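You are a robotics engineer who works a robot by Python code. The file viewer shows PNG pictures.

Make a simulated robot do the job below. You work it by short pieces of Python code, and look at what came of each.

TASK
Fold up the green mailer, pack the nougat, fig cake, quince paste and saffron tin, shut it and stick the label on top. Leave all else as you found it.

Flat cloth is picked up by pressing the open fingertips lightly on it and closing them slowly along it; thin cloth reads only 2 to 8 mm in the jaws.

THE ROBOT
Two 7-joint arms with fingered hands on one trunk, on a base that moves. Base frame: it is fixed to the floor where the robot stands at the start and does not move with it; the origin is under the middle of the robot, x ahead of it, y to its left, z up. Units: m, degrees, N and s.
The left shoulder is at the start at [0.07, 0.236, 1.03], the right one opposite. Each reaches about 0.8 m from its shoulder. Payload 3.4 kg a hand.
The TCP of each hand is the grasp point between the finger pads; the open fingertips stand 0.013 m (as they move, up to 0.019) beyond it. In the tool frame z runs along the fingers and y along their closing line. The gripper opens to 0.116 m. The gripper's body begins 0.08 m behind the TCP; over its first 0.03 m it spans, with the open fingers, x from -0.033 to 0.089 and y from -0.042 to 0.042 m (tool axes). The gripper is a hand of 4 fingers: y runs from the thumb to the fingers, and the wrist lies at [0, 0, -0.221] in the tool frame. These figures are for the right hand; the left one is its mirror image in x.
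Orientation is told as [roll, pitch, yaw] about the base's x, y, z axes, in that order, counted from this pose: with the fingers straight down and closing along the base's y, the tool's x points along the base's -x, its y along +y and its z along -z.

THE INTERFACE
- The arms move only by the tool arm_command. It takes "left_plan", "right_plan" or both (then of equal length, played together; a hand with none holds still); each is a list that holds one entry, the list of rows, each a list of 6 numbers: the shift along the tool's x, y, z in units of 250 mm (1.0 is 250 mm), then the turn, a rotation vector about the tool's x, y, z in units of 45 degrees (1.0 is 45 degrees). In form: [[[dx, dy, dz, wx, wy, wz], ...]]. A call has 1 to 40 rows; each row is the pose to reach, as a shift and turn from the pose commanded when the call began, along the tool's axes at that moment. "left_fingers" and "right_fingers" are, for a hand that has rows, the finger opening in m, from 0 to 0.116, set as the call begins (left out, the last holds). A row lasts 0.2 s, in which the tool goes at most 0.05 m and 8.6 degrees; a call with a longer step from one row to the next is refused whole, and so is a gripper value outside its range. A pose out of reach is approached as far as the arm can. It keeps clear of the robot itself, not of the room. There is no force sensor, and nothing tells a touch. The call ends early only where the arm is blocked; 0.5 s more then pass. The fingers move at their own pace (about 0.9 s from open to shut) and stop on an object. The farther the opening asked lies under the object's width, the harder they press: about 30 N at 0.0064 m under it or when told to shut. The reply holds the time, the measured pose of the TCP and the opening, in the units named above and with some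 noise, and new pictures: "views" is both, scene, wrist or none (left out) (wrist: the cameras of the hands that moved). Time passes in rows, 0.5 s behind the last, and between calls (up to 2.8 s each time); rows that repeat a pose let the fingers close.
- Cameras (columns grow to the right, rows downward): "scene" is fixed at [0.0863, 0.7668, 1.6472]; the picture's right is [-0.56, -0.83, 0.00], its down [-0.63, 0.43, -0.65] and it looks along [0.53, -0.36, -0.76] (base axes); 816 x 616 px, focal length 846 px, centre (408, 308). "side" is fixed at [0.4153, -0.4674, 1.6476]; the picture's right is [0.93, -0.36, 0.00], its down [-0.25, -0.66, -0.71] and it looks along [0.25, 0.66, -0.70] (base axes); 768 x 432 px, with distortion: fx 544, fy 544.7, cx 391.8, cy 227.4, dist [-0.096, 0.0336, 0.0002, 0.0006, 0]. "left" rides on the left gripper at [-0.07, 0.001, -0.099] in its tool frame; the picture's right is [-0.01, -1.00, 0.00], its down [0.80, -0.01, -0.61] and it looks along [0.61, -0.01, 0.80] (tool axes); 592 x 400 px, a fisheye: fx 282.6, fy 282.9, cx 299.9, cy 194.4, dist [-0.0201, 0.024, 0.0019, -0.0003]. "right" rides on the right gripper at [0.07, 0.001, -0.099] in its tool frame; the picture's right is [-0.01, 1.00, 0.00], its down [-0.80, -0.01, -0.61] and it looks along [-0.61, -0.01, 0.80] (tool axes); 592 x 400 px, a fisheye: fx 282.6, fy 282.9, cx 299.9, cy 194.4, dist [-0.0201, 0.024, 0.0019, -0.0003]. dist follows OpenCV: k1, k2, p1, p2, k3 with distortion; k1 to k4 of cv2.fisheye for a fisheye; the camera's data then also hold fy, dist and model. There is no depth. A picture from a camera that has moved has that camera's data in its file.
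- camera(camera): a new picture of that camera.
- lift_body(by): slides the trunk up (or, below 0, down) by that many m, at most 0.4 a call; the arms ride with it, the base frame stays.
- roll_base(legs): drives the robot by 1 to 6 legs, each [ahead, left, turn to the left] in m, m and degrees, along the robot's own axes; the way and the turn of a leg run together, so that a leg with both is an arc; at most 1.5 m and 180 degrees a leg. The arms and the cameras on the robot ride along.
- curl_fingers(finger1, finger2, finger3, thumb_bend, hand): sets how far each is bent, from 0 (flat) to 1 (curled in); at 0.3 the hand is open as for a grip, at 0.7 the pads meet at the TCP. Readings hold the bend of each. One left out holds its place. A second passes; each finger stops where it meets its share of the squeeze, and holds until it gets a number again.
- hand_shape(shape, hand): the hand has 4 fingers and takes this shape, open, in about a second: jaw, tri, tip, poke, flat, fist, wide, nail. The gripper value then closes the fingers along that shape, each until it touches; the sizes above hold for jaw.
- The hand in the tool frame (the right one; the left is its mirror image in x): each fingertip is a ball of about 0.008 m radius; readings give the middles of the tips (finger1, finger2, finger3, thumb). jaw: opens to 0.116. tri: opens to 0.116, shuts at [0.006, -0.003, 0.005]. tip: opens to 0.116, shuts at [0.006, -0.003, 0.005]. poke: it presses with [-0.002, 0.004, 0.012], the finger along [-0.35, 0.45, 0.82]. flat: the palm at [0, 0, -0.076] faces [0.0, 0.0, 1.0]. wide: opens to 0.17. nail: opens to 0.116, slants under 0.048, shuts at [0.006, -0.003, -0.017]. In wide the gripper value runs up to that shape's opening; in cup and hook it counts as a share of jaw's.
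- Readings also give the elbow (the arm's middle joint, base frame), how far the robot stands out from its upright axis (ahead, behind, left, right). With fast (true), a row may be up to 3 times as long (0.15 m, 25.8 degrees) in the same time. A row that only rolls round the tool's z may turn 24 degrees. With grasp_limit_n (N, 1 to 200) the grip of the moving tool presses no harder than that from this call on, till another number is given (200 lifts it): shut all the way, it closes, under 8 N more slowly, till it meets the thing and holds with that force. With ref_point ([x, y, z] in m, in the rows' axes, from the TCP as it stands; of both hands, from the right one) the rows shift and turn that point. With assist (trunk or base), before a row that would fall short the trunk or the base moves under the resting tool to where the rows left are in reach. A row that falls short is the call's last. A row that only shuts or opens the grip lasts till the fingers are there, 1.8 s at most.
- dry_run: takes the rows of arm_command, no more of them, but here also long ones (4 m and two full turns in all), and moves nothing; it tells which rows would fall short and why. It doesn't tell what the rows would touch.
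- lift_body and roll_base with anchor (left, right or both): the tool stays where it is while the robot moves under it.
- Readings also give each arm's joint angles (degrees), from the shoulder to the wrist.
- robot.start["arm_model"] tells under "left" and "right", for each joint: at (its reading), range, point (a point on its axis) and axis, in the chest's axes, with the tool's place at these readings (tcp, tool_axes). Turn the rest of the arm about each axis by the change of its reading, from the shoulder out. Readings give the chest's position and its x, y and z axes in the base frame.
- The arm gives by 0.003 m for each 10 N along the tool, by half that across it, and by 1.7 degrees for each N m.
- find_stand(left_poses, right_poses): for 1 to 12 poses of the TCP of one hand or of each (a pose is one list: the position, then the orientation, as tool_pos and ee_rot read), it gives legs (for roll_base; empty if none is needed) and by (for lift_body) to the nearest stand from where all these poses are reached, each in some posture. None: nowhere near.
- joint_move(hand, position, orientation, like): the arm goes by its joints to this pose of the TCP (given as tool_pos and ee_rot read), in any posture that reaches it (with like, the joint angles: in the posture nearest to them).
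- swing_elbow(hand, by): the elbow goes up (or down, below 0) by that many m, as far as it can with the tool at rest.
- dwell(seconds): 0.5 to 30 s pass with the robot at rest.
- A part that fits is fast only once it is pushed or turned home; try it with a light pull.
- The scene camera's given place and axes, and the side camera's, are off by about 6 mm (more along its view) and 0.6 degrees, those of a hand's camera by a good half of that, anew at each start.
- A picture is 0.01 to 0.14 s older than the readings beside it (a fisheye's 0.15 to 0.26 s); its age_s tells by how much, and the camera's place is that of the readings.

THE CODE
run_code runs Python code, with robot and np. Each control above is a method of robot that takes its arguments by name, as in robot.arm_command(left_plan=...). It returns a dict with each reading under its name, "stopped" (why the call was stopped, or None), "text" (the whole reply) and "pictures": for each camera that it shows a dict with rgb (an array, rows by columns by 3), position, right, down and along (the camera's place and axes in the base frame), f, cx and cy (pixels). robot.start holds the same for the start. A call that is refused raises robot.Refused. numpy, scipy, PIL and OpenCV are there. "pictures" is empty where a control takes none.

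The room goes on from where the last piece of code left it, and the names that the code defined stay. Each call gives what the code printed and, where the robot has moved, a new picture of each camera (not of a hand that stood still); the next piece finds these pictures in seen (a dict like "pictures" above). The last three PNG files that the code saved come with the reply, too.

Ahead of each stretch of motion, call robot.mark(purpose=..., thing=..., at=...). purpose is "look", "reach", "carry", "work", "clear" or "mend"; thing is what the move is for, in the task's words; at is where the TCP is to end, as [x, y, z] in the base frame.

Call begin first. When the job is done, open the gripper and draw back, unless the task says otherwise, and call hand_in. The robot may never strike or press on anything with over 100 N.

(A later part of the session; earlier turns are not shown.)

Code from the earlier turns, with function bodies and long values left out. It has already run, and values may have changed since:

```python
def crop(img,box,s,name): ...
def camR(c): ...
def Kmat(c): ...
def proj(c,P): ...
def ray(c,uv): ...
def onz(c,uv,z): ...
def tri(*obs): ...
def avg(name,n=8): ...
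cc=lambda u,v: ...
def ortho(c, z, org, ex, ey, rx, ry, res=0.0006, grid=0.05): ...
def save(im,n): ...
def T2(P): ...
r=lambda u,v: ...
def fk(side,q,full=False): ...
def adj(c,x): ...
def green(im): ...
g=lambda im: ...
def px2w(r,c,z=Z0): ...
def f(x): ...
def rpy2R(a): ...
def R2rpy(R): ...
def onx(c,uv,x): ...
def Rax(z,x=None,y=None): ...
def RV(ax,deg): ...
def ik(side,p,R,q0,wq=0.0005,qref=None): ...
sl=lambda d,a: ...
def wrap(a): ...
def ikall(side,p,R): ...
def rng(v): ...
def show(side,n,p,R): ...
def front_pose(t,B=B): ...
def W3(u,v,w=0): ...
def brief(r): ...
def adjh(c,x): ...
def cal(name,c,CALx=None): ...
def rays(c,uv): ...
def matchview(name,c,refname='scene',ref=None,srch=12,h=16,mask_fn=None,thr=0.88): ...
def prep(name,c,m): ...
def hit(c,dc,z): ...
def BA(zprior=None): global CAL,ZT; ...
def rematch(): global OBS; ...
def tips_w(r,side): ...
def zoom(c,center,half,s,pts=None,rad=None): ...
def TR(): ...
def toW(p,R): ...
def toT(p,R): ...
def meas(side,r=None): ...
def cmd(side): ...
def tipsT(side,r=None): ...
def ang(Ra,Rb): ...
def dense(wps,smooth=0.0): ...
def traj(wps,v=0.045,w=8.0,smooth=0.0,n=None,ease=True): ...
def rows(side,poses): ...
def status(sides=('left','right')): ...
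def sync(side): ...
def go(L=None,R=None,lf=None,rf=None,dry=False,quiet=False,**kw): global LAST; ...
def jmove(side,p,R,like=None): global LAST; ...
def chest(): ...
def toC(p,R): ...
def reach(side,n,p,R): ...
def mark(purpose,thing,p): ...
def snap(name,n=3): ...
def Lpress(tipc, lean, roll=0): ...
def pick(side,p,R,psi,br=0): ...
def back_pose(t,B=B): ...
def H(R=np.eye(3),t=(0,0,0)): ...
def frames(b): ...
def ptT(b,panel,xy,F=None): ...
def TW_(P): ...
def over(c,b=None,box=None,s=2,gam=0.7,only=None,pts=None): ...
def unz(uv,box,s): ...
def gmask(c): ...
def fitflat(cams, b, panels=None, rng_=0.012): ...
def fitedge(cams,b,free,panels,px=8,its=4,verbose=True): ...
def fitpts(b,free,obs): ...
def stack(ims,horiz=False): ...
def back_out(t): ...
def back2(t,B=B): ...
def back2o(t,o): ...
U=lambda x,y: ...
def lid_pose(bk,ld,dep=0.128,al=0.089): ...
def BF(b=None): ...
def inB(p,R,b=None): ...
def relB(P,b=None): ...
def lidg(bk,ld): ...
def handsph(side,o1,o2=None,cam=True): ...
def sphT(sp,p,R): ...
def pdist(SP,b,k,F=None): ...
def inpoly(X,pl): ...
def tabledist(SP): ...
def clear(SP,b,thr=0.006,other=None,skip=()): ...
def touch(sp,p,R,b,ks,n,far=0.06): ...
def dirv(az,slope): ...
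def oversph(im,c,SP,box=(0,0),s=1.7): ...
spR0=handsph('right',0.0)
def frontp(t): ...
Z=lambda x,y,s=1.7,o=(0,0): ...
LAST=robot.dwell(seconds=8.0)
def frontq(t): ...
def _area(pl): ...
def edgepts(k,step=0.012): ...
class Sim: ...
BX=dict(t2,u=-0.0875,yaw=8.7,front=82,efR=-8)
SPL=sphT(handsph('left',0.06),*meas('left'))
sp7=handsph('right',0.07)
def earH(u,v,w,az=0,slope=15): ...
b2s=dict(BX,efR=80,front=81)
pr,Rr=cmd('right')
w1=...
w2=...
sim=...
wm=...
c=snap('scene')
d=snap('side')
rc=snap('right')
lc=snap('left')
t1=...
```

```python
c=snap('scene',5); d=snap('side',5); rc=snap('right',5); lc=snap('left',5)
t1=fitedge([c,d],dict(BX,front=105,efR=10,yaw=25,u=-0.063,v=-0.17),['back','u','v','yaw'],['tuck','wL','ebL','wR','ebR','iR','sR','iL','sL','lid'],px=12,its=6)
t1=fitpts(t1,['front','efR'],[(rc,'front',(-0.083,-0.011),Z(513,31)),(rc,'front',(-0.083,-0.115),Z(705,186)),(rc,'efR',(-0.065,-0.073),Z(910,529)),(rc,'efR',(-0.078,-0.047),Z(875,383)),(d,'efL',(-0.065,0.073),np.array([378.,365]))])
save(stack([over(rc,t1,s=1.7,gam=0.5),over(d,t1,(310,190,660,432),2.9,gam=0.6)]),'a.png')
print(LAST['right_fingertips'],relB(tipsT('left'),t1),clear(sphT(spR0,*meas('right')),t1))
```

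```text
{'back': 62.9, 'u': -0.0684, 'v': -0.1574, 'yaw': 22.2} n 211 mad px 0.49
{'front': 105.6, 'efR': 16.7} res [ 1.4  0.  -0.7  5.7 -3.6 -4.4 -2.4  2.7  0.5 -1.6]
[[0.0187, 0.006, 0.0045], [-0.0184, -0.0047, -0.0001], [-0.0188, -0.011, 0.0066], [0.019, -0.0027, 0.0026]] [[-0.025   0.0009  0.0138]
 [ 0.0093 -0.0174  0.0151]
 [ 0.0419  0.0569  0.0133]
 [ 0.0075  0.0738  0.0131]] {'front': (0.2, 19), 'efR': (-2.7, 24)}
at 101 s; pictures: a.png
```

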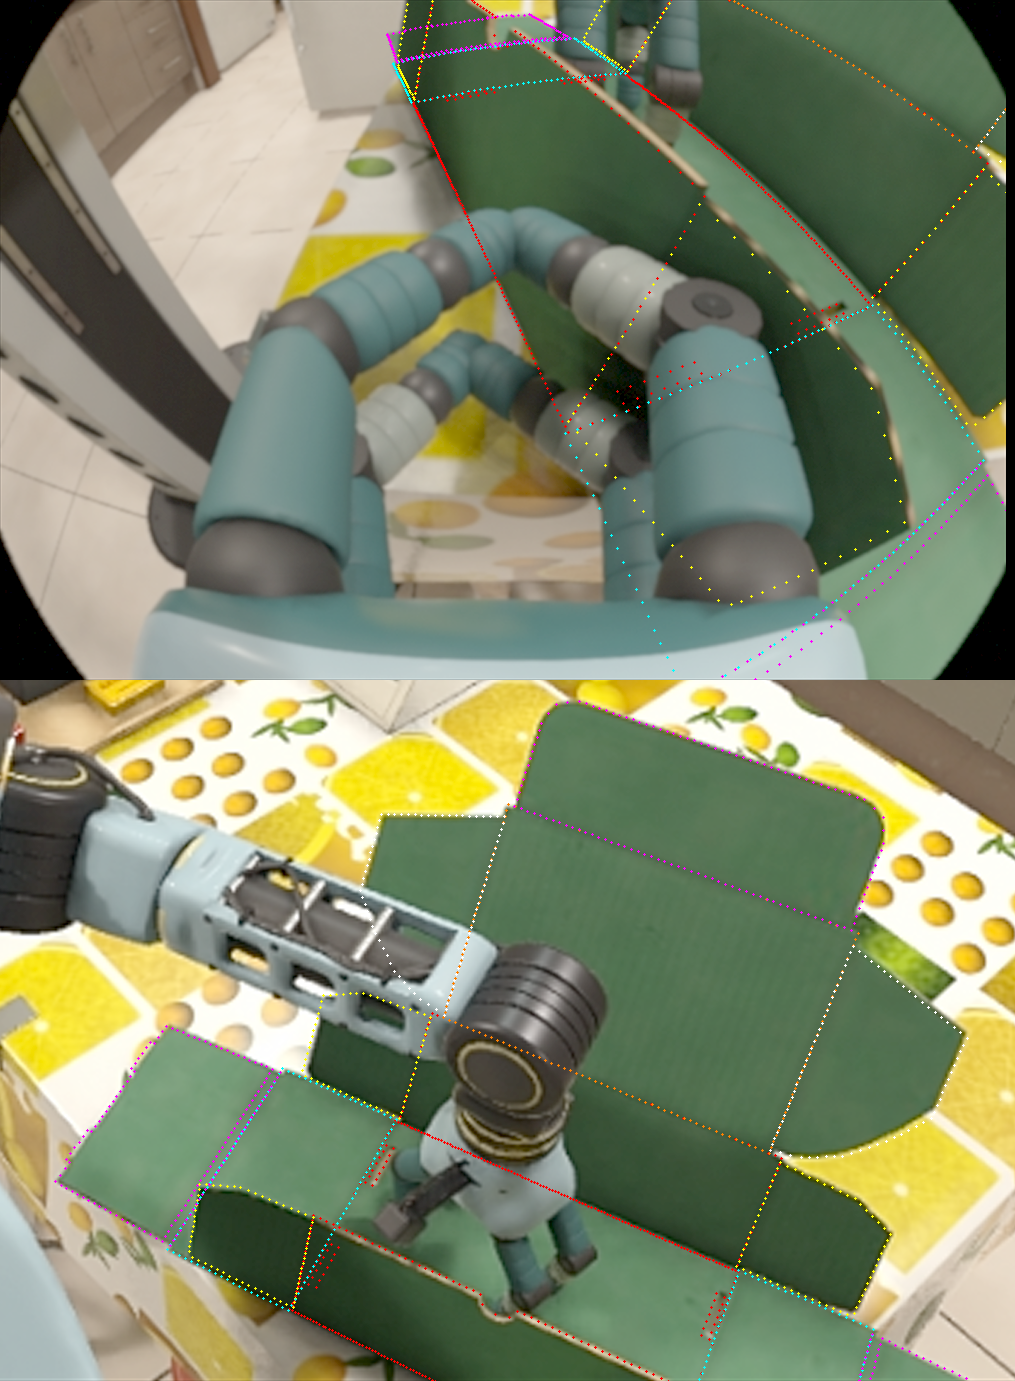

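```python
BX=dict(t1,front=84,efR=0); SPL=sphT(handsph('left',0.06),*meas('left'))
def earH(u,v,w,az=0,slope=15,roll=0):
    R=Rax(dirv(az,slope),x=[0,0,1]); return inB([u,v,w],R@RV([0,0,1],roll))
print(earH(0,0,0,0,0,-30)[1][:,0],RV([0,0,1],BX['yaw'])[:,0])
_E=Sim.E
def Einfo(s,x,SP,info=False):
    o=_E(s,x,SP,info)
    if info:
        b=dict(s.b,**dict(zip(s.free,x)))
        for k in s.floor: o['gap_'+k]=int(round(1000*(ptT(b,k,[(-0.003 if 'f' in k else 0.003,0.07*(1 if 'L' in k else -1))])[0,2]-0.002)))
        o={k:((v[0],float(v[1]),v[2]) if isinstance(v,tuple) else float(v)) for k,v in o.items()}
    return o
Sim.E=Einfo
pr,Rr=cmd('right'); print(relB(pr),(RV([0,0,1],-BX['yaw'])@Rr)[:,2])
w1=[earH(-0.112,-0.165,0.04,50,10,-35),earH(-0.09,-0.172,0.04,48,10,-35),earH(-0.07,-0.172,0.04,42,10,-35),earH(-0.05,-0.163,0.04,33,12,-33),earH(-0.036,-0.143,0.04,24,14,-22),earH(-0.034,-0.118,0.04,16,15,-8),earH(-0.041,-0.095,0.04,10,15,0)]
sim=Sim(BX,['front','efR'],mx={'front':137,'efR':17},floor=['efR'],panels=['front','efR']); sim.run(spR0,w1,every=4,other=SPL)
```

```text
[-0.4629 -0.1891  0.866 ] [0.9257 0.3782 0.    ]
[-0.0874 -0.0942  0.04  ] [ 0.3068  0.9159 -0.2588]
0 [-109 -166   40] {'front': 84, 'efR': 0} {'gap_efR': 2.0} 
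4 [ -98 -170   40] {'front': 85, 'efR': 1} {'efR': (16, 0.2, [-27, -64]), 'gap_efR': 2.0} 
8 [ -86 -172   40] {'front': 91, 'efR': 9} {'efR': (16, 1.1, [-26, -66]), 'gap_efR': 2.0} 
12 [ -74 -172   40] {'front': 91, 'efR': 19} {'efR': (16, 1.3, [-26, -67]), 'gap_efR': 1.0} 
16 [ -63 -169   40] {'front': 91, 'efR': 30} {'efR': (16, 1.3, [-26, -67]), 'gap_efR': 1.0} 
20 [ -52 -164   40] {'front': 92, 'efR': 40} {'efR': (16, 1.4, [-27, -66]), 'gap_efR': 0.0} 
24 [ -45 -156   40] {'front': 92, 'efR': 55} {'efR': (0, 2.1, [-58, -42]), 'gap_efR': 0.0} 
28 [ -38 -146   40] {'front': 92, 'efR': 71} {'efR': (32, 2.3, [-54, -33]), 'gap_efR': 0.0} 
32 [ -35 -136   40] {'front': 85, 'efR': 88} {'efR': (32, 2.2, [-51, -39]), 'gap_efR': 8.0} 
36 [ -35 -126   40] {'front': 80, 'efR': 101} {'efR': (32, 1.9, [-48, -44]), 'gap_efR': 14.0} 
40 [ -35 -115   40] {'front': 77, 'efR': 112} {'efR': (32, 1.8, [-46, -49]), 'gap_efR': 17.0} 
44 [ -38 -104   40] {'front': 74, 'efR': 123} {'efR': (32, 1.7, [-45, -52]), 'gap_efR': 18.0} 
47 [-41 -95  40] {'front': 66, 'efR': 132} {'front': (56, 1.2, [-29, -124]), 'efR': (56, 5.1, [-29, 2]), 'gap_efR': 23.0}
at 101 s; pictures: none, as the robot has not moved
```

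```python
w1=[earH(-0.110,-0.163,0.041,50,10,-29),earH(-0.09,-0.169,0.041,46,10,-29),earH(-0.07,-0.169,0.041,36,10,-29),earH(-0.05,-0.161,0.041,25,10,-29),earH(-0.036,-0.143,0.041,15,11,-24),earH(-0.033,-0.118,0.041,8,13,-10),earH(-0.039,-0.093,0.041,3,15,0)]
sim=Sim(BX,['front','efR'],mx={'front':137,'efR':17},floor=['efR'],panels=['front','efR']); sim.run(spR0,w1,every=5,other=SPL)
wb=[(pr,Rr),earH(-0.118,-0.115,0.043,32,13,-8),earH(-0.125,-0.15,0.043,46,11,-24),w1[0]]
for p,R in traj(wb,v=0.02,smooth=0.006): print(clear(sphT(spR0,p,R),BX,0.004),end=' ')
go(R=traj(wb,v=0.03)+traj(w1,v=0.02),dry=True)
mark('mend','green mailer',w1[0][0])
go(R=traj(wb,v=0.025,smooth=0.006),quiet=True)
c=snap('scene'); d=snap('side'); rc=snap('right')
t1=fitedge([c,d],BX,['back','u','v','yaw'],['tuck','wL','ebL','wR','ebR','iR','sR','iL','sL','lid'],px=6,its=4)
save(over(rc,t1,s=1.7,gam=0.5),'a.png')
```

```text
0 [-107 -164   41] {'front': 84, 'efR': 0} {'gap_efR': 2.0} 
5 [ -93 -168   41] {'front': 87, 'efR': 4} {'efR': (16, 0.5, [-26, -62]), 'gap_efR': 2.0} 
10 [ -78 -169   41] {'front': 92, 'efR': 16} {'efR': (16, 1.4, [-26, -62]), 'gap_efR': 1.0} 
15 [ -64 -167   41] {'front': 91, 'efR': 31} {'efR': (16, 1.4, [-26, -62]), 'gap_efR': 1.0} 
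20 [ -50 -161   41] {'front': 90, 'efR': 46} {'efR': (16, 1.4, [-25, -63]), 'gap_efR': 2.0} 
25 [ -41 -149   41] {'front': 92, 'efR': 63} {'efR': (0, 2.1, [-59, -41]), 'gap_efR': 0.0} {'sR': (2.6, 56)}
30 [ -35 -137   41] {'front': 88, 'efR': 83} {'efR': (32, 2.3, [-53, -35]), 'gap_efR': 5.0} 
35 [ -34 -124   41] {'front': 80, 'efR': 101} {'efR': (32, 2.0, [-49, -44]), 'gap_efR': 14.0} 
40 [ -35 -110   41] {'front': 76, 'efR': 116} {'efR': (32, 1.7, [-46, -49]), 'gap_efR': 17.0} 
45 [-38 -96  41] {'front': 74, 'efR': 129} {'efR': (32, 1.6, [-45, -55]), 'gap_efR': 17.0} 
46 [-39 -93  41] {'front': 74, 'efR': 132} {'efR': (32, 1.6, [-46, -56]), 'gap_efR': 16.0} 
{'front': (-8.3, 2), 'efR': (-10.0, 12)} {'efR': (-4.8, 8)} {} {} {} {} {} every row is in reach
right fingertips at the last pose, as now bent (base frame): [[0.766, -0.188, 0.808], [0.766, -0.206, 0.773], [0.758, -0.205, 0.771], [0.76, -0.194, 0.809]]
{'back': 63.0, 'u': -0.0681, 'v': -0.1588, 'yaw': 22.2} n 222 mad px 0.50
at 103 s; pictures: scene, right, left, side, a.png
```

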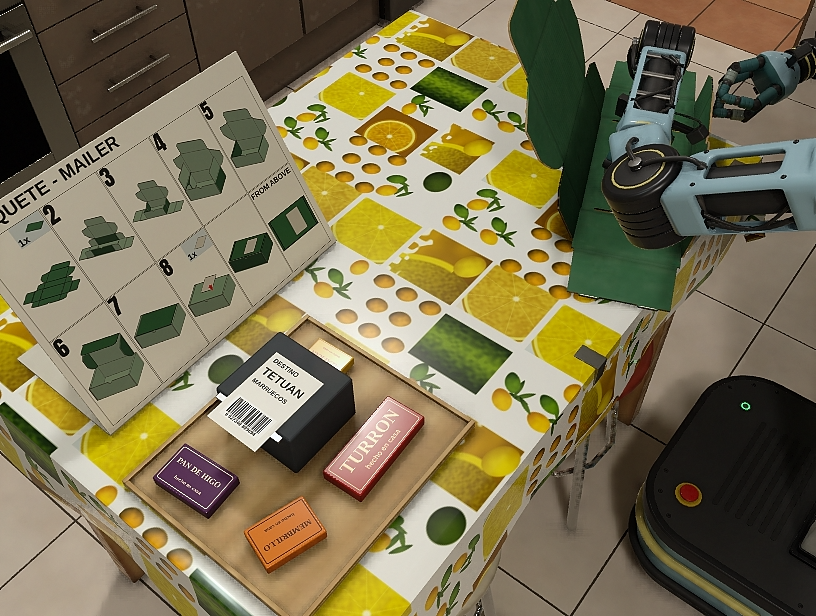

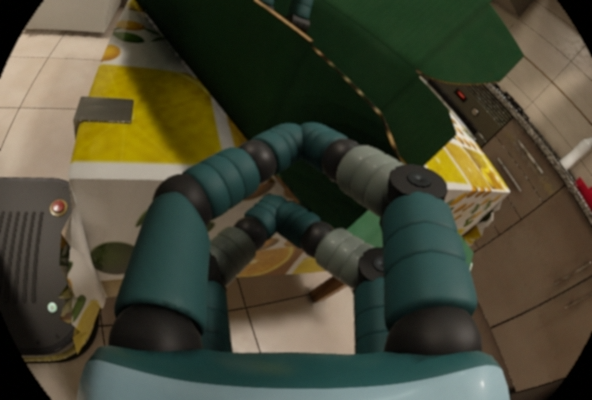

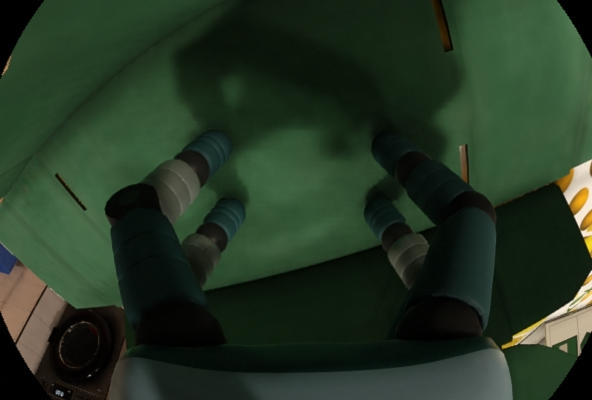

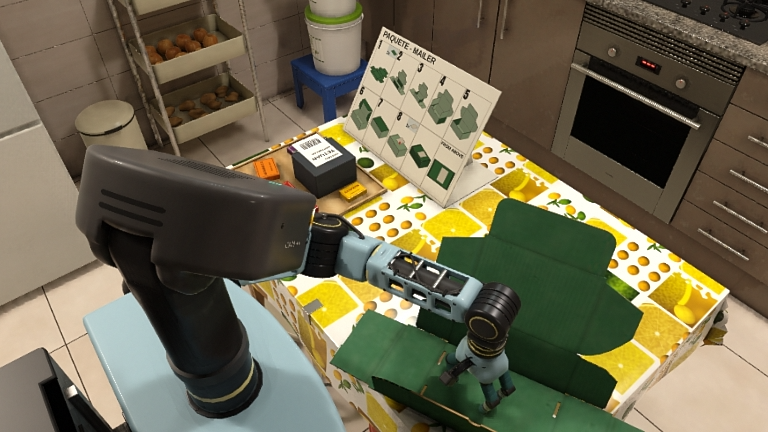

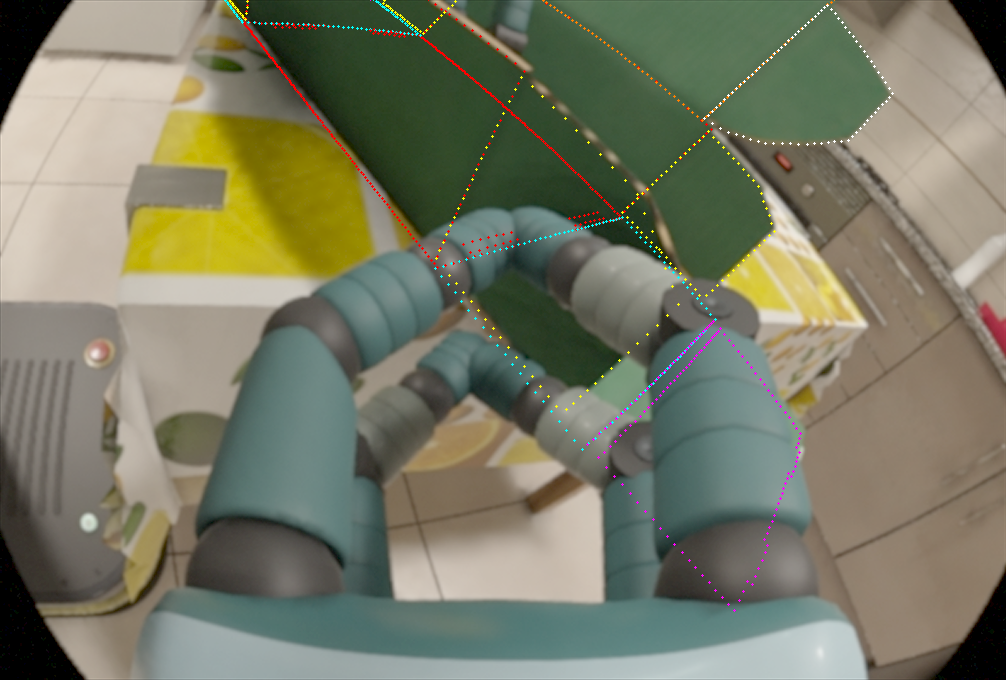

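```python
BX=dict(t1,front=85,efR=4)
w1=[earH(-0.092,-0.169,0.041,46,10,-30),earH(-0.073,-0.170,0.041,36,10,-30),earH(-0.053,-0.163,0.041,25,10,-30),earH(-0.038,-0.145,0.041,15,11,-25),earH(-0.033,-0.119,0.041,8,13,-10),earH(-0.037,-0.093,0.041,3,15,0)]
mark('work','green mailer',w1[-1][0])
go(R=[cmd('right')]+traj([cmd('right')]+w1[:3],v=0.012,w=5,smooth=0.004),rf=0.008); print(LAST['right_fingertips'])
c=snap('scene'); d=snap('side'); rc=snap('right')
t1=fitedge([c,d],dict(BX,front=90,efR=45),['back','u','v','yaw'],['tuck','wL','ebL','wR','ebR','iR','sR','iL','sL','lid'],px=6,its=4)
save(over(rc,t1,s=1.7,gam=0.5,only=['front','efR','ebR','base','sR']),'a.png')
```

```text
L at [-0.0718 -0.1295  0.0173] err mm [ 0.  -2.   7.8] deg [-0.2 -0.3 -0.1] w 0.0598 q [57, 14, -77, 88, 58, -93, -21]
R at [-0.056  -0.3297  0.0412] err mm [-0.3  0.   0.2] deg [-0.  -0.1  0.1] w 0.0083 q [12, 27, 0, 68, 105, -96, -39]
[[0.0186, 0.0117, 0.0044], [-0.0194, 0.0126, 0.0052], [-0.0195, -0.0118, 0.0055], [0.0186, -0.0124, 0.0052]]
{'back': 63.0, 'u': -0.0681, 'v': -0.1587, 'yaw': 22.2} n 211 mad px 0.49
at 107 s; pictures: scene, right, side, a.png
```

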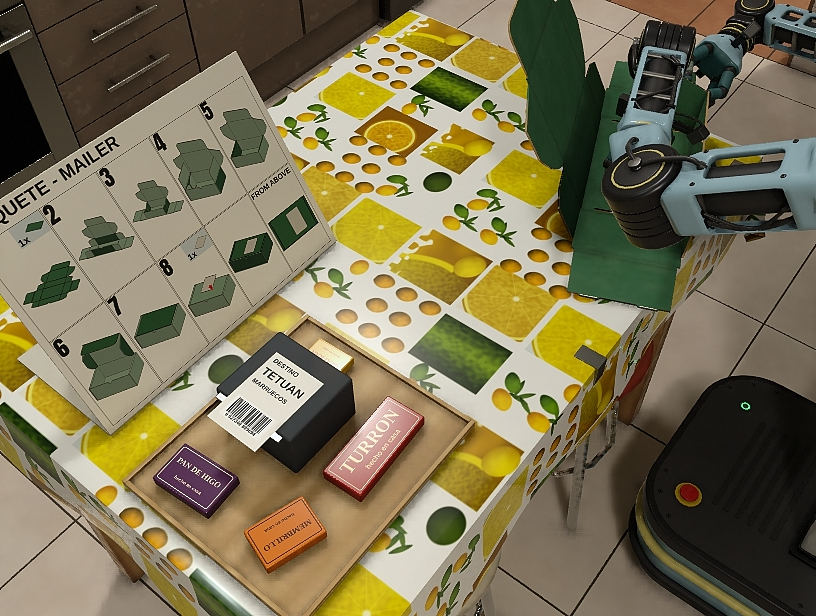

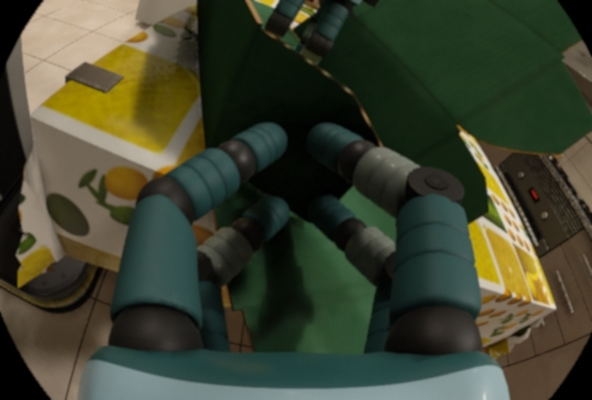

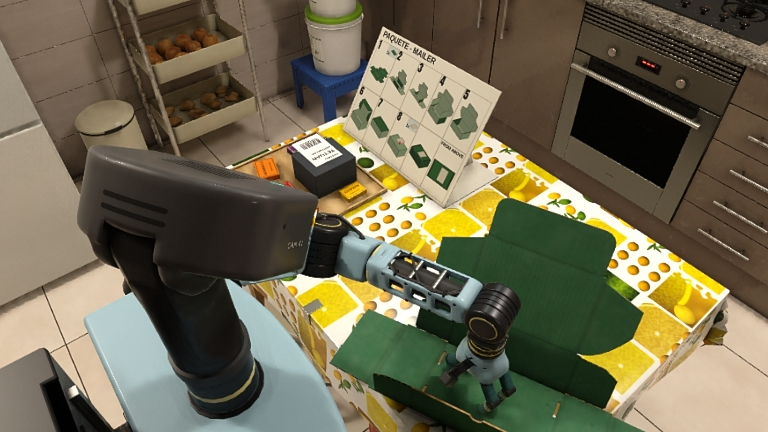

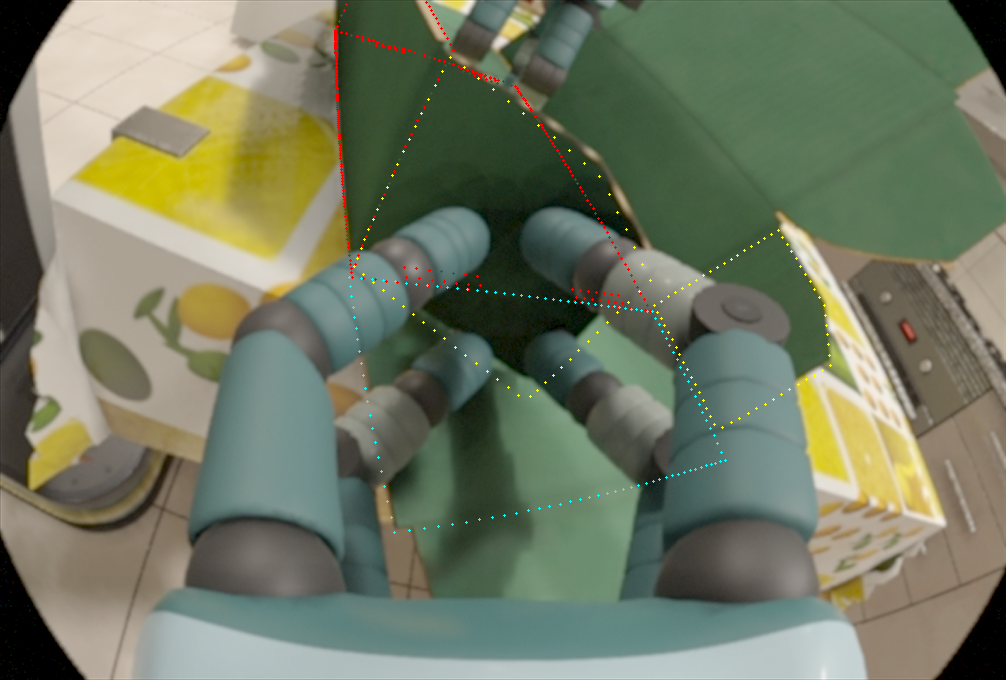

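```python
tr=traj([cmd('right')]+w1[3:],v=0.014,w=6,smooth=0.004)
go(R=tr+[tr[-1]]*6)
c=snap('scene'); d=snap('side'); rc=snap('right'); lc=snap('left')
t1=fitedge([c,d],dict(BX,front=76,efR=132),['back','u','v','yaw'],['tuck','wL','ebL','wR','ebR','iR','sR','iL','sL','lid'],px=6,its=4)
save(over(rc,t1,s=1.7,gam=0.5,only=['front','efR','ebR','base','sR']),'a.png')
```

```text
L at [-0.072  -0.1292  0.0171] err mm [-0.1 -1.7  7.6] deg [-0.1 -0.2 -0.1] w 0.0598 q [57, 14, -77, 88, 58, -93, -21]
R at [-0.0672 -0.2581  0.0413] err mm [0.1 0.8 0.3] deg [ 0.2 -0.3  0. ] w 0.0078 q [27, 22, -16, 59, 98, -105, -12]
{'back': 63.0, 'u': -0.0681, 'v': -0.1588, 'yaw': 22.2} n 202 mad px 0.48
at 110 s; pictures: scene, right, side, a.png
```

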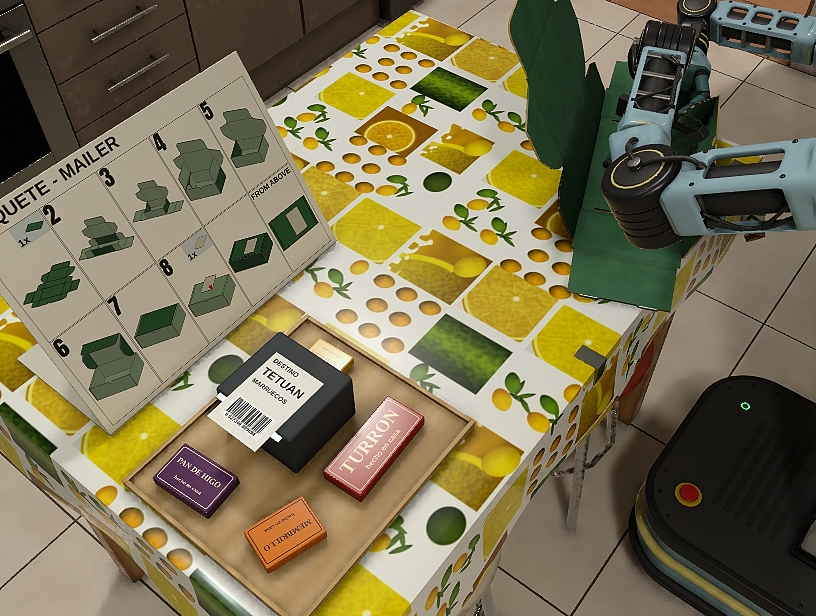

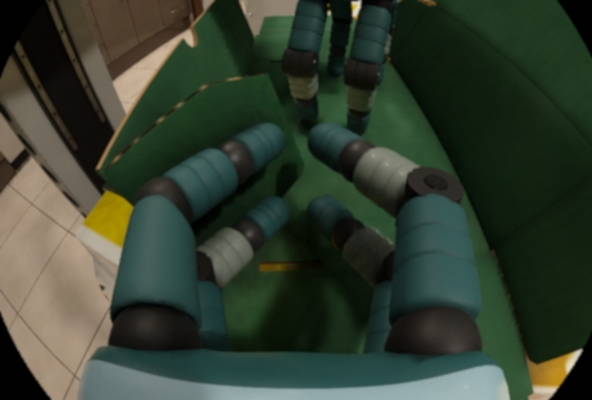

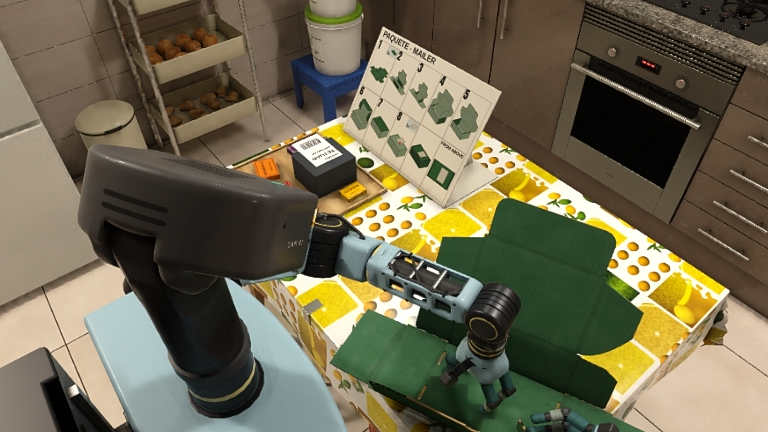

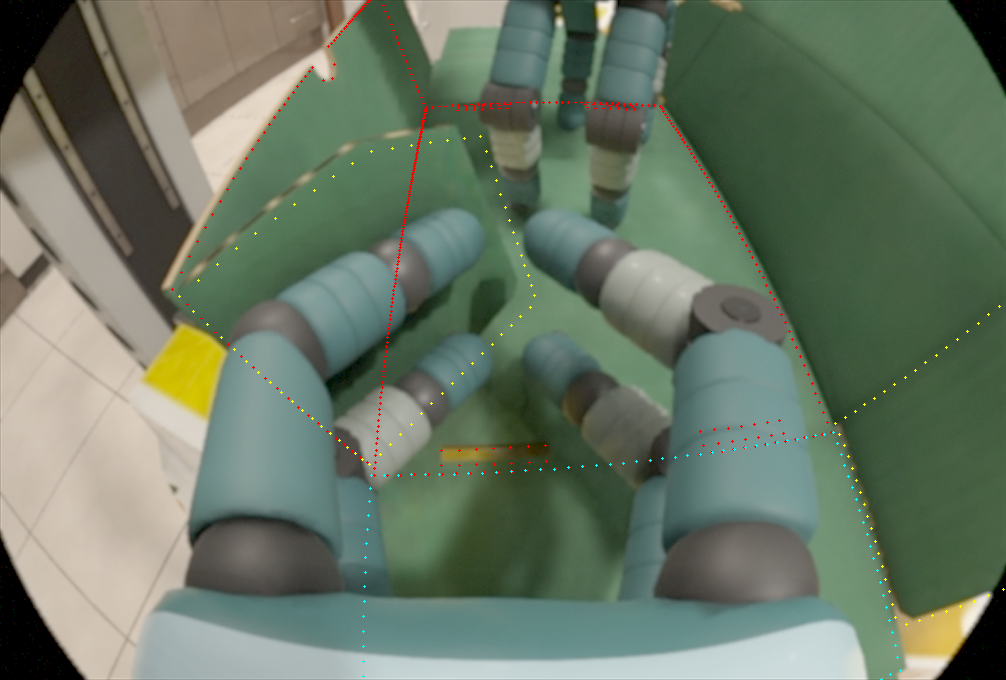

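```python
BX=dict(t1,front=84,efR=80); sp24=handsph('right',0.024)
def tipH(tip,az,slope,roll,off):
    p,R=earH(*tip,az,slope,roll); return p-R@np.array(off),R
o2=[-0.019,0.02,0.005]
w2=[tipH((0.102,-0.17,0.02),36,25,22,o2),tipH((0.085,-0.17,0.022),33,25,22,o2),tipH((0.06,-0.171,0.022),26,24,22,o2),tipH((0.04,-0.16,0.024),19,22,18,o2),tipH((0.028,-0.14,0.03),13,20,10,o2),tipH((0.028,-0.115,0.037),8,18,2,o2),tipH((0.04,-0.092,0.042),4,18,-4,o2)]
sim=Sim(BX,['front','efR','back','ebR'],rest={'back':73},mx={'front':137,'efR':135,'back':138},floor=['efR','ebR'],panels=['front','efR','back','ebR']); sim.run(sp24,w2,every=4,other=SPL)
pr,Rr=cmd('right')
wm=[(pr,Rr),earH(-0.03,-0.15,0.043,8,16,0),tipH((0.03,-0.205,0.026),24,22,12,o2),tipH((0.088,-0.212,0.022),36,25,22,o2),tipH((0.101,-0.195,0.02),36,25,22,o2),w2[0]]
for p,R in traj(wm,v=0.02,smooth=0.006): print(clear(sphT(sp24,p,R),BX,0.004),end=' ')
print([round(ikall('right',*toC(*w))[1],3) for w in wm+w2])
go(R=traj(wm,v=0.03)+traj(w2,v=0.02),dry=True)
```

```text
0 [  93 -158   45] {'front': 84, 'efR': 80, 'back': 63, 'ebR': 0} {'gap_efR': 9.0, 'gap_ebR': 2.0} 
4 [  81 -159   47] {'front': 84, 'efR': 80, 'back': 70, 'ebR': 6} {'ebR': (16, 0.9, [23, -55]), 'gap_efR': 9.0, 'gap_ebR': 4.0} 
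8 [  70 -159   47] {'front': 84, 'efR': 80, 'back': 74, 'ebR': 15} {'ebR': (16, 1.6, [20, -55]), 'gap_efR': 9.0, 'gap_ebR': 7.0} 
12 [  58 -160   47] {'front': 84, 'efR': 80, 'back': 71, 'ebR': 26} {'ebR': (16, 1.5, [16, -58]), 'gap_efR': 9.0, 'gap_ebR': 12.0} 
16 [  46 -158   47] {'front': 84, 'efR': 80, 'back': 70, 'ebR': 36} {'ebR': (16, 1.5, [13, -60]), 'gap_efR': 9.0, 'gap_ebR': 16.0} 
20 [  35 -154   48] {'front': 84, 'efR': 80, 'back': 77, 'ebR': 45} {'ebR': (0, 1.6, [51, -47]), 'gap_efR': 9.0, 'gap_ebR': 13.0} 
24 [  25 -147   49] {'front': 84, 'efR': 80, 'back': 87, 'ebR': 54} {'ebR': (0, 2.0, [57, -41]), 'gap_efR': 9.0, 'gap_ebR': 5.0} 
28 [  17 -139   51] {'front': 84, 'efR': 83, 'back': 70, 'ebR': 77} {'efR': (35, 0.1, [-68, -79]), 'ebR': (0, 1.5, [47, -57]), 'gap_efR': 10.0, 'gap_ebR': 25.0} 
32 [  12 -129   54] {'front': 82, 'efR': 93, 'back': 63, 'ebR': 90} {'efR': (34, 0.3, [-65, -76]), 'ebR': (0, 1.3, [41, -66]), 'gap_efR': 12.0, 'gap_ebR': 33.0} 
36 [  10 -117   56] {'front': 79, 'efR': 101, 'back': 60, 'ebR': 100} {'efR': (34, 0.7, [-63, -75]), 'ebR': (0, 1.2, [39, -73]), 'gap_efR': 15.0, 'gap_ebR': 36.0} 
40 [  11 -106   58] {'front': 77, 'efR': 106, 'back': 40, 'ebR': 91} {'efR': (34, 0.7, [-61, -78]), 'ebR': (4, 2.9, [25, -81]), 'gap_efR': 17.0, 'gap_ebR': 55.0} 
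44 [ 16 -95  59] {'front': 77, 'efR': 109, 'back': 34, 'ebR': 104} {'efR': (36, 0.7, [-64, -76]), 'ebR': (18, 2.5, [-4, -54]), 'gap_efR': 17.0, 'gap_ebR': 57.0} 
46 [ 19 -90  60] {'front': 76, 'efR': 109, 'back': 31, 'ebR': 111} {'efR': (37, 0.8, [-64, -76]), 'ebR': (18, 2.5, [-4, -55]), 'gap_efR': 18.0, 'gap_ebR': 57.0} 
{'front': (-3.0, 38), 'efR': (-8.7, 52)} {'efR': (-8.0, 48)} {'efR': (-2.8, 0)} {} {} {} {} {} {} {} {} {'ebR': (3.5, 32)} {'ebR': (3.2, 32)} [np.float64(0.532), np.float64(0.55), np.float64(0.546), np.float64(0.55), np.float64(0.551), np.float64(0.538), np.float64(0.538), np.float64(0.534), np.float64(0.54), np.float64(0.543), np.float64(0.542), np.float64(0.545), np.float64(0.552)]
every row is in reach
right fingertips at the last pose, as now bent (base frame): [[0.812, -0.145, 0.828], [0.821, -0.153, 0.792], [0.802, -0.168, 0.79], [0.793, -0.16, 0.826]]
at 110 s; pictures: scene, side
```

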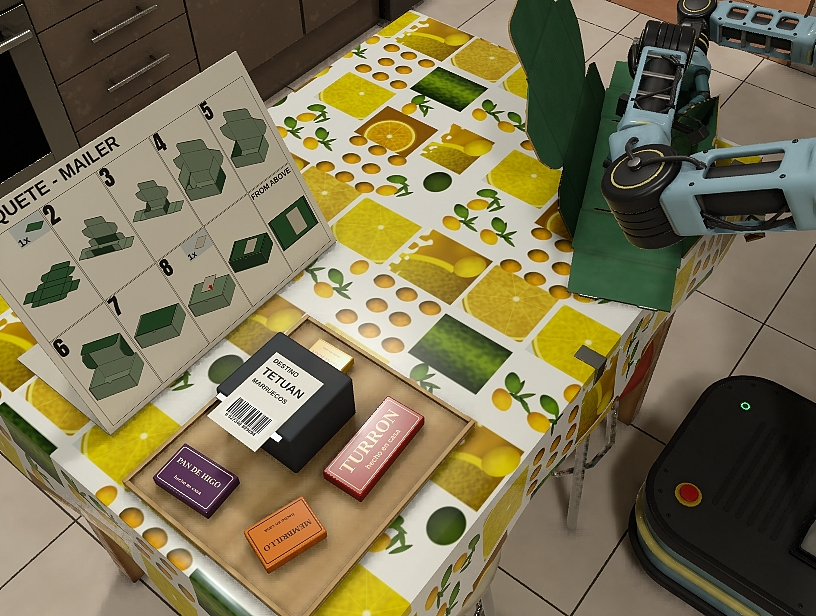

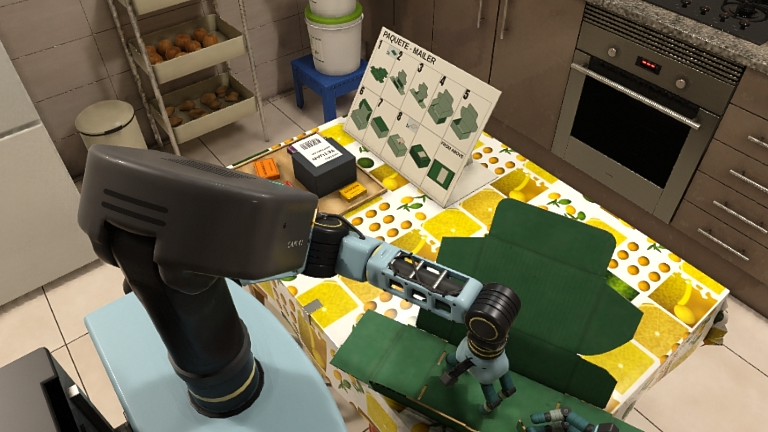

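```python
w2=[tipH((0.102,-0.17,0.02),36,25,22,o2),tipH((0.085,-0.17,0.022),33,25,22,o2),tipH((0.062,-0.168,0.022),26,24,24,o2),tipH((0.046,-0.157,0.025),20,22,26,o2),tipH((0.04,-0.138,0.031),14,20,26,o2),tipH((0.043,-0.115,0.037),9,20,26,o2),tipH((0.054,-0.092,0.038),5,20,26,o2)]
sim=Sim(BX,['front','efR','back','ebR'],rest={'back':73},mx={'front':137,'efR':135,'back':138},floor=['efR','ebR'],panels=['front','efR','back','ebR']); sim.run(sp24,w2,every=4,other=SPL)
print([round(float(ikall('right',*toC(*w))[1]),3) for w in w2])
```

```text
0 [  93 -158   45] {'front': 84, 'efR': 80, 'back': 63, 'ebR': 0} {'gap_efR': 9.0, 'gap_ebR': 2.0} 
4 [  82 -159   47] {'front': 84, 'efR': 80, 'back': 70, 'ebR': 6} {'ebR': (16, 0.9, [23, -55]), 'gap_efR': 9.0, 'gap_ebR': 4.0} 
8 [  70 -158   47] {'front': 84, 'efR': 80, 'back': 74, 'ebR': 16} {'ebR': (16, 1.6, [20, -54]), 'gap_efR': 9.0, 'gap_ebR': 7.0} 
12 [  58 -158   47] {'front': 84, 'efR': 80, 'back': 71, 'ebR': 28} {'ebR': (16, 1.5, [16, -56]), 'gap_efR': 9.0, 'gap_ebR': 12.0} 
16 [  47 -154   49] {'front': 84, 'efR': 80, 'back': 69, 'ebR': 40} {'ebR': (16, 1.6, [13, -55]), 'gap_efR': 9.0, 'gap_ebR': 18.0} 
20 [  38 -147   51] {'front': 84, 'efR': 80, 'back': 71, 'ebR': 52} {'ebR': (16, 1.7, [13, -54]), 'gap_efR': 9.0, 'gap_ebR': 20.0} 
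24 [  34 -137   55] {'front': 84, 'efR': 80, 'back': 81, 'ebR': 64} {'ebR': (0, 2.3, [57, -32]), 'gap_efR': 9.0, 'gap_ebR': 12.0} 
28 [  32 -126   59] {'front': 82, 'efR': 87, 'back': 92, 'ebR': 78} {'efR': (51, 0.2, [-46, -80]), 'ebR': (0, 13.7, [64, -17]), 'gap_efR': 11.0, 'gap_ebR': 0.0} 
32 [  34 -114   62] {'front': 82, 'efR': 92, 'back': 57, 'ebR': 104} {'efR': (52, 0.3, [-52, -78]), 'ebR': (0, 1.7, [47, -49]), 'gap_efR': 12.0, 'gap_ebR': 39.0} 
36 [  37 -103   63] {'front': 80, 'efR': 94, 'back': 52, 'ebR': 116} {'efR': (53, 0.5, [-54, -81]), 'ebR': (0, 1.9, [47, -53]), 'gap_efR': 14.0, 'gap_ebR': 40.0} 
40 [ 42 -92  64] {'front': 79, 'efR': 94, 'back': 49, 'ebR': 127} {'efR': (55, 0.5, [-60, -82]), 'ebR': (0, 1.5, [47, -57]), 'gap_efR': 15.0, 'gap_ebR': 38.0} 
42 [ 45 -87  64] {'front': 84, 'efR': 79, 'back': 48, 'ebR': 131} {'efR': (58, 0.0, [-72, -80]), 'ebR': (0, 1.4, [48, -59]), 'gap_efR': 9.0, 'gap_ebR': 37.0} 
[0.538, 0.534, 0.54, 0.545, 0.55, 0.553, 0.562]
at 110 s; pictures: none, as the robot has not moved
```

```python
w2=[tipH((0.102,-0.17,0.02),36,25,22,o2),tipH((0.085,-0.17,0.022),33,25,22,o2),tipH((0.06,-0.17,0.022),26,24,22,o2),tipH((0.041,-0.159,0.024),19,22,18,o2),tipH((0.032,-0.14,0.029),13,20,13,o2),tipH((0.036,-0.119,0.034),9,20,15,o2),tipH((0.046,-0.101,0.036),6,20,20,o2),tipH((0.055,-0.089,0.036),5,20,22,o2)]
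for rb in(73,80):
    sim=Sim(dict(BX,back=63+(rb-73)),['front','efR','back','ebR'],rest={'back':rb},mx={'front':137,'efR':135,'back':138},floor=['efR','ebR'],panels=['front','efR','back','ebR']); sim.run(sp24,w2,every=4 if rb==73 else 6,other=SPL)
```

```text
0 [  93 -158   45] {'front': 84, 'efR': 80, 'back': 63, 'ebR': 0} {'gap_efR': 9.0, 'gap_ebR': 2.0} 
4 [  82 -159   47] {'front': 84, 'efR': 80, 'back': 70, 'ebR': 6} {'ebR': (16, 0.9, [23, -55]), 'gap_efR': 9.0, 'gap_ebR': 4.0} 
8 [  70 -159   47] {'front': 84, 'efR': 80, 'back': 74, 'ebR': 15} {'ebR': (16, 1.6, [20, -55]), 'gap_efR': 9.0, 'gap_ebR': 7.0} 
12 [  58 -160   47] {'front': 84, 'efR': 80, 'back': 71, 'ebR': 26} {'ebR': (16, 1.5, [16, -57]), 'gap_efR': 9.0, 'gap_ebR': 12.0} 
16 [  47 -158   47] {'front': 84, 'efR': 80, 'back': 69, 'ebR': 36} {'ebR': (16, 1.5, [13, -59]), 'gap_efR': 9.0, 'gap_ebR': 16.0} 
20 [  36 -153   48] {'front': 84, 'efR': 80, 'back': 77, 'ebR': 45} {'ebR': (16, 1.6, [15, -58]), 'gap_efR': 9.0, 'gap_ebR': 13.0} 
24 [  27 -146   49] {'front': 84, 'efR': 80, 'back': 86, 'ebR': 54} {'ebR': (0, 2.1, [57, -40]), 'gap_efR': 9.0, 'gap_ebR': 6.0} 
28 [  20 -137   52] {'front': 84, 'efR': 83, 'back': 75, 'ebR': 78} {'efR': (48, 0.1, [-28, -78]), 'ebR': (0, 1.8, [51, -49]), 'gap_efR': 9.0, 'gap_ebR': 20.0} 
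32 [  20 -126   54] {'front': 83, 'efR': 91, 'back': 63, 'ebR': 92} {'efR': (48, 0.3, [-30, -76]), 'ebR': (0, 1.5, [43, -58]), 'gap_efR': 10.0, 'gap_ebR': 34.0} 
36 [  22 -115   57] {'front': 82, 'efR': 97, 'back': 59, 'ebR': 103} {'efR': (49, 0.4, [-34, -76]), 'ebR': (0, 1.4, [42, -60]), 'gap_efR': 11.0, 'gap_ebR': 37.0} 
40 [  28 -105   59] {'front': 82, 'efR': 100, 'back': 55, 'ebR': 113} {'efR': (51, 0.5, [-42, -75]), 'ebR': (0, 1.4, [43, -59]), 'gap_efR': 12.0, 'gap_ebR': 39.0} 
44 [ 35 -96  61] {'front': 80, 'efR': 100, 'back': 52, 'ebR': 123} {'efR': (53, 0.5, [-49, -77]), 'ebR': (0, 1.4, [44, -60]), 'gap_efR': 14.0, 'gap_ebR': 38.0} 
48 [ 42 -86  61] {'front': 78, 'efR': 97, 'back': 49, 'ebR': 132} {'efR': (55, 0.6, [-53, -82]), 'ebR': (0, 1.4, [46, -61]), 'gap_efR': 16.0, 'gap_ebR': 36.0} 
49 [ 44 -84  61] {'front': 80, 'efR': 98, 'back': 48, 'ebR': 134} {'efR': (56, 0.4, [-59, -79]), 'ebR': (0, 1.4, [47, -61]), 'gap_efR': 14.0, 'gap_ebR': 35.0} 
0 [  93 -158   45] {'front': 84, 'efR': 80, 'back': 69, 'ebR': -1} {'ebR': (32, 0.2, [66, -25]), 'gap_efR': 9.0, 'gap_ebR': 1.0} 
6 [  76 -159   47] {'front': 84, 'efR': 80, 'back': 82, 'ebR': 6} {'ebR': (16, 1.0, [22, -55]), 'gap_efR': 9.0, 'gap_ebR': 3.0} 
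12 [  58 -160   47] {'front': 84, 'efR': 80, 'back': 85, 'ebR': 22} {'ebR': (16, 1.5, [20, -56]), 'gap_efR': 9.0, 'gap_ebR': 4.0} 
18 [  41 -155   48] {'front': 84, 'efR': 80, 'back': 82, 'ebR': 38} {'ebR': (16, 1.5, [18, -57]), 'gap_efR': 9.0, 'gap_ebR': 8.0} 
24 [  27 -146   49] {'front': 84, 'efR': 80, 'back': 88, 'ebR': 54} {'ebR': (16, 1.7, [23, -55]), 'gap_efR': 9.0, 'gap_ebR': 4.0} 
30 [  18 -132   53] {'front': 84, 'efR': 87, 'back': 83, 'ebR': 83} {'efR': (48, 0.2, [-29, -75]), 'ebR': (0, 3.2, [59, -41]), 'gap_efR': 9.0, 'gap_ebR': 10.0} 
36 [  22 -115   57] {'front': 82, 'efR': 97, 'back': 67, 'ebR': 104} {'efR': (49, 0.4, [-34, -76]), 'ebR': (0, 1.6, [50, -53]), 'gap_efR': 11.0, 'gap_ebR': 28.0} 
42 [  31 -100   60] {'front': 80, 'efR': 100, 'back': 60, 'ebR': 120} {'efR': (52, 0.5, [-44, -77]), 'ebR': (0, 1.6, [50, -54]), 'gap_efR': 14.0, 'gap_ebR': 32.0} 
48 [ 42 -86  61] {'front': 78, 'efR': 97, 'back': 55, 'ebR': 135} {'efR': (55, 0.6, [-53, -82]), 'ebR': (0, 1.5, [51, -57]), 'gap_efR': 16.0, 'gap_ebR': 30.0} 
49 [ 44 -84  61] {'front': 80, 'efR': 99, 'back': 52, 'ebR': 136} {'efR': (56, 0.4, [-60, -78]), 'ebR': (0, 1.8, [50, -59]), 'gap_efR': 14.0, 'gap_ebR': 31.0}
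at 110 s; pictures: none, as the robot has not moved
```

```python
wm[-1]=w2[0]
mark('work','green mailer',w2[-1][0])
go(R=traj(wm,v=0.028,w=7,smooth=0.006)+traj(w2[:5],v=0.014,w=5,smooth=0.004),rf=0.024)
c=snap('scene'); d=snap('side'); rc=snap('right'); lc=snap('left')
t1=fitedge([c,d],dict(BX,back=75,ebR=72),['u','v','yaw'],['iR','sR','iL','sL'],px=6,its=4)
for a0 in(66,76,86): t2=fitedge([c,d],dict(t1,back=a0),['back','lid'],['tuck','wL','ebL','wR','lid'],px=7,its=4)
save(over(rc,t1,s=1.7,gam=0.5,only=['front','efR','ebR','base','sR','back']),'a.png')
```

```text
L at [-0.0723 -0.1294  0.0171] err mm [-0.5 -1.9  7.6] deg [-0.  -0.1  0.1] w 0.0598 q [57, 14, -77, 88, 58, -93, -21]
R at [-0.002  -0.2762  0.0535] err mm [-1.  -0.6  1.2] deg [ 0.4 -0.3 -0. ] w 0.0244 q [35, 22, -16, 52, 96, -98, 3]
{'u': -0.0685, 'v': -0.1583, 'yaw': 22.2} n 65 mad px 0.48
{'back': 74.2, 'lid': 2.6} n 46 mad px 0.24
{'back': 74.3, 'lid': 2.5} n 45 mad px 0.23
{'back': 106.9, 'lid': -31.9} n 6 mad px 0.36
at 115 s; pictures: scene, right, side, a.png
```

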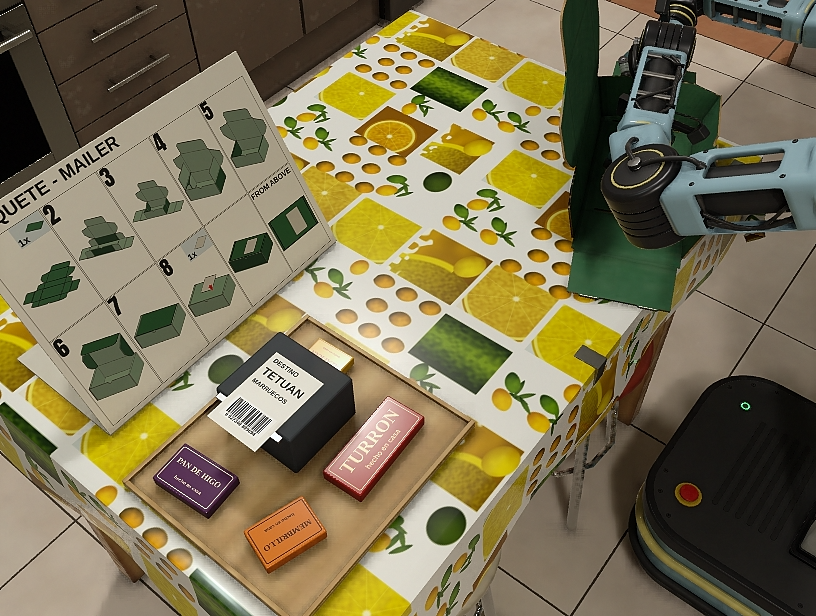

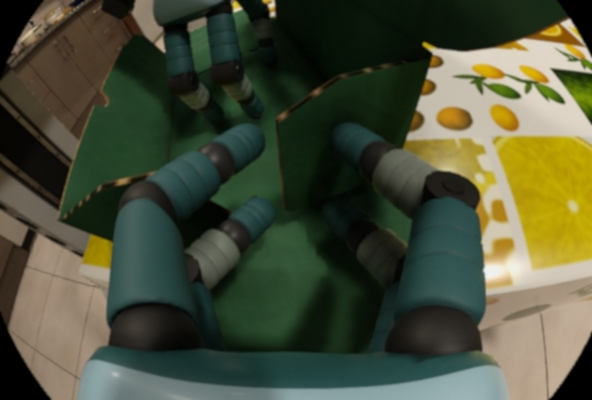

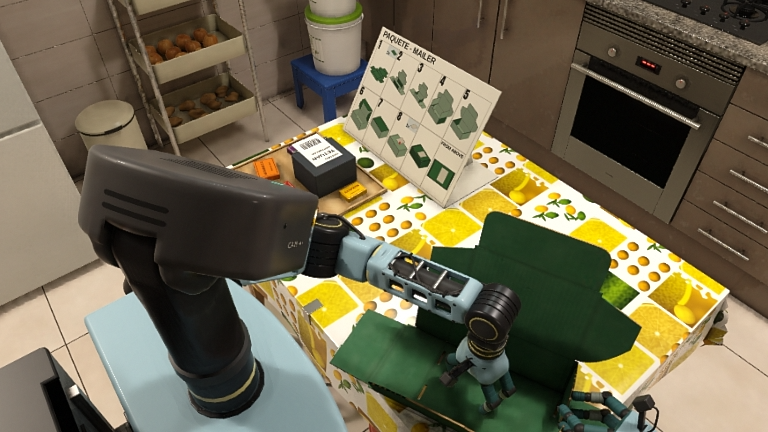

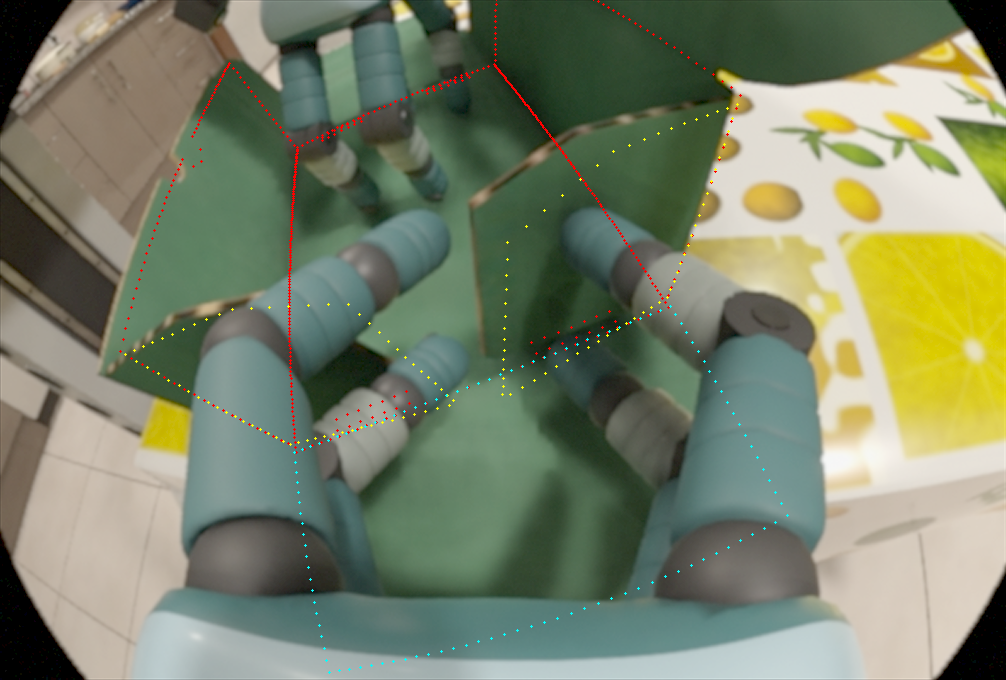

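```python
w2[-1]=tipH((0.052,-0.089,0.036),5,20,22,o2)
tr=traj([cmd('right')]+w2[5:],v=0.012,w=6,smooth=0.004)
go(R=tr+[tr[-1]]*6)
c=snap('scene'); d=snap('side'); rc=snap('right'); lc=snap('left')
for a0 in(52,60): t2=fitedge([c,d],dict(BX,back=a0,ebR=132),['back','lid','u','v','yaw'],['tuck','wL','ebL','wR','lid','iR','sR','iL','sL'],px=7,its=4)
save(over(rc,t2,s=1.7,gam=0.5,only=['front','efR','ebR','base','sR','back']),'a.png')
```

```text
L at [-0.0722 -0.1289  0.0174] err mm [-0.3 -1.3  7.9] deg [ 0.1 -0.1 -0.1] w 0.0589 q [57, 14, -77, 88, 58, -93, -21]
R at [ 0.0001 -0.2201  0.0607] err mm [-1.6  1.  -0.6] deg [0.1 0.3 0. ] w 0.0241 q [43, 15, -22, 44, 94, -101, 10]
{'back': 54.6, 'lid': -0.3, 'u': -0.0681, 'v': -0.1586, 'yaw': 22.2} n 171 mad px 0.42
{'back': 54.8, 'lid': 0.6, 'u': -0.0675, 'v': -0.1588, 'yaw': 22.3} n 198 mad px 0.49
at 117 s; pictures: scene, right, side, a.png
```

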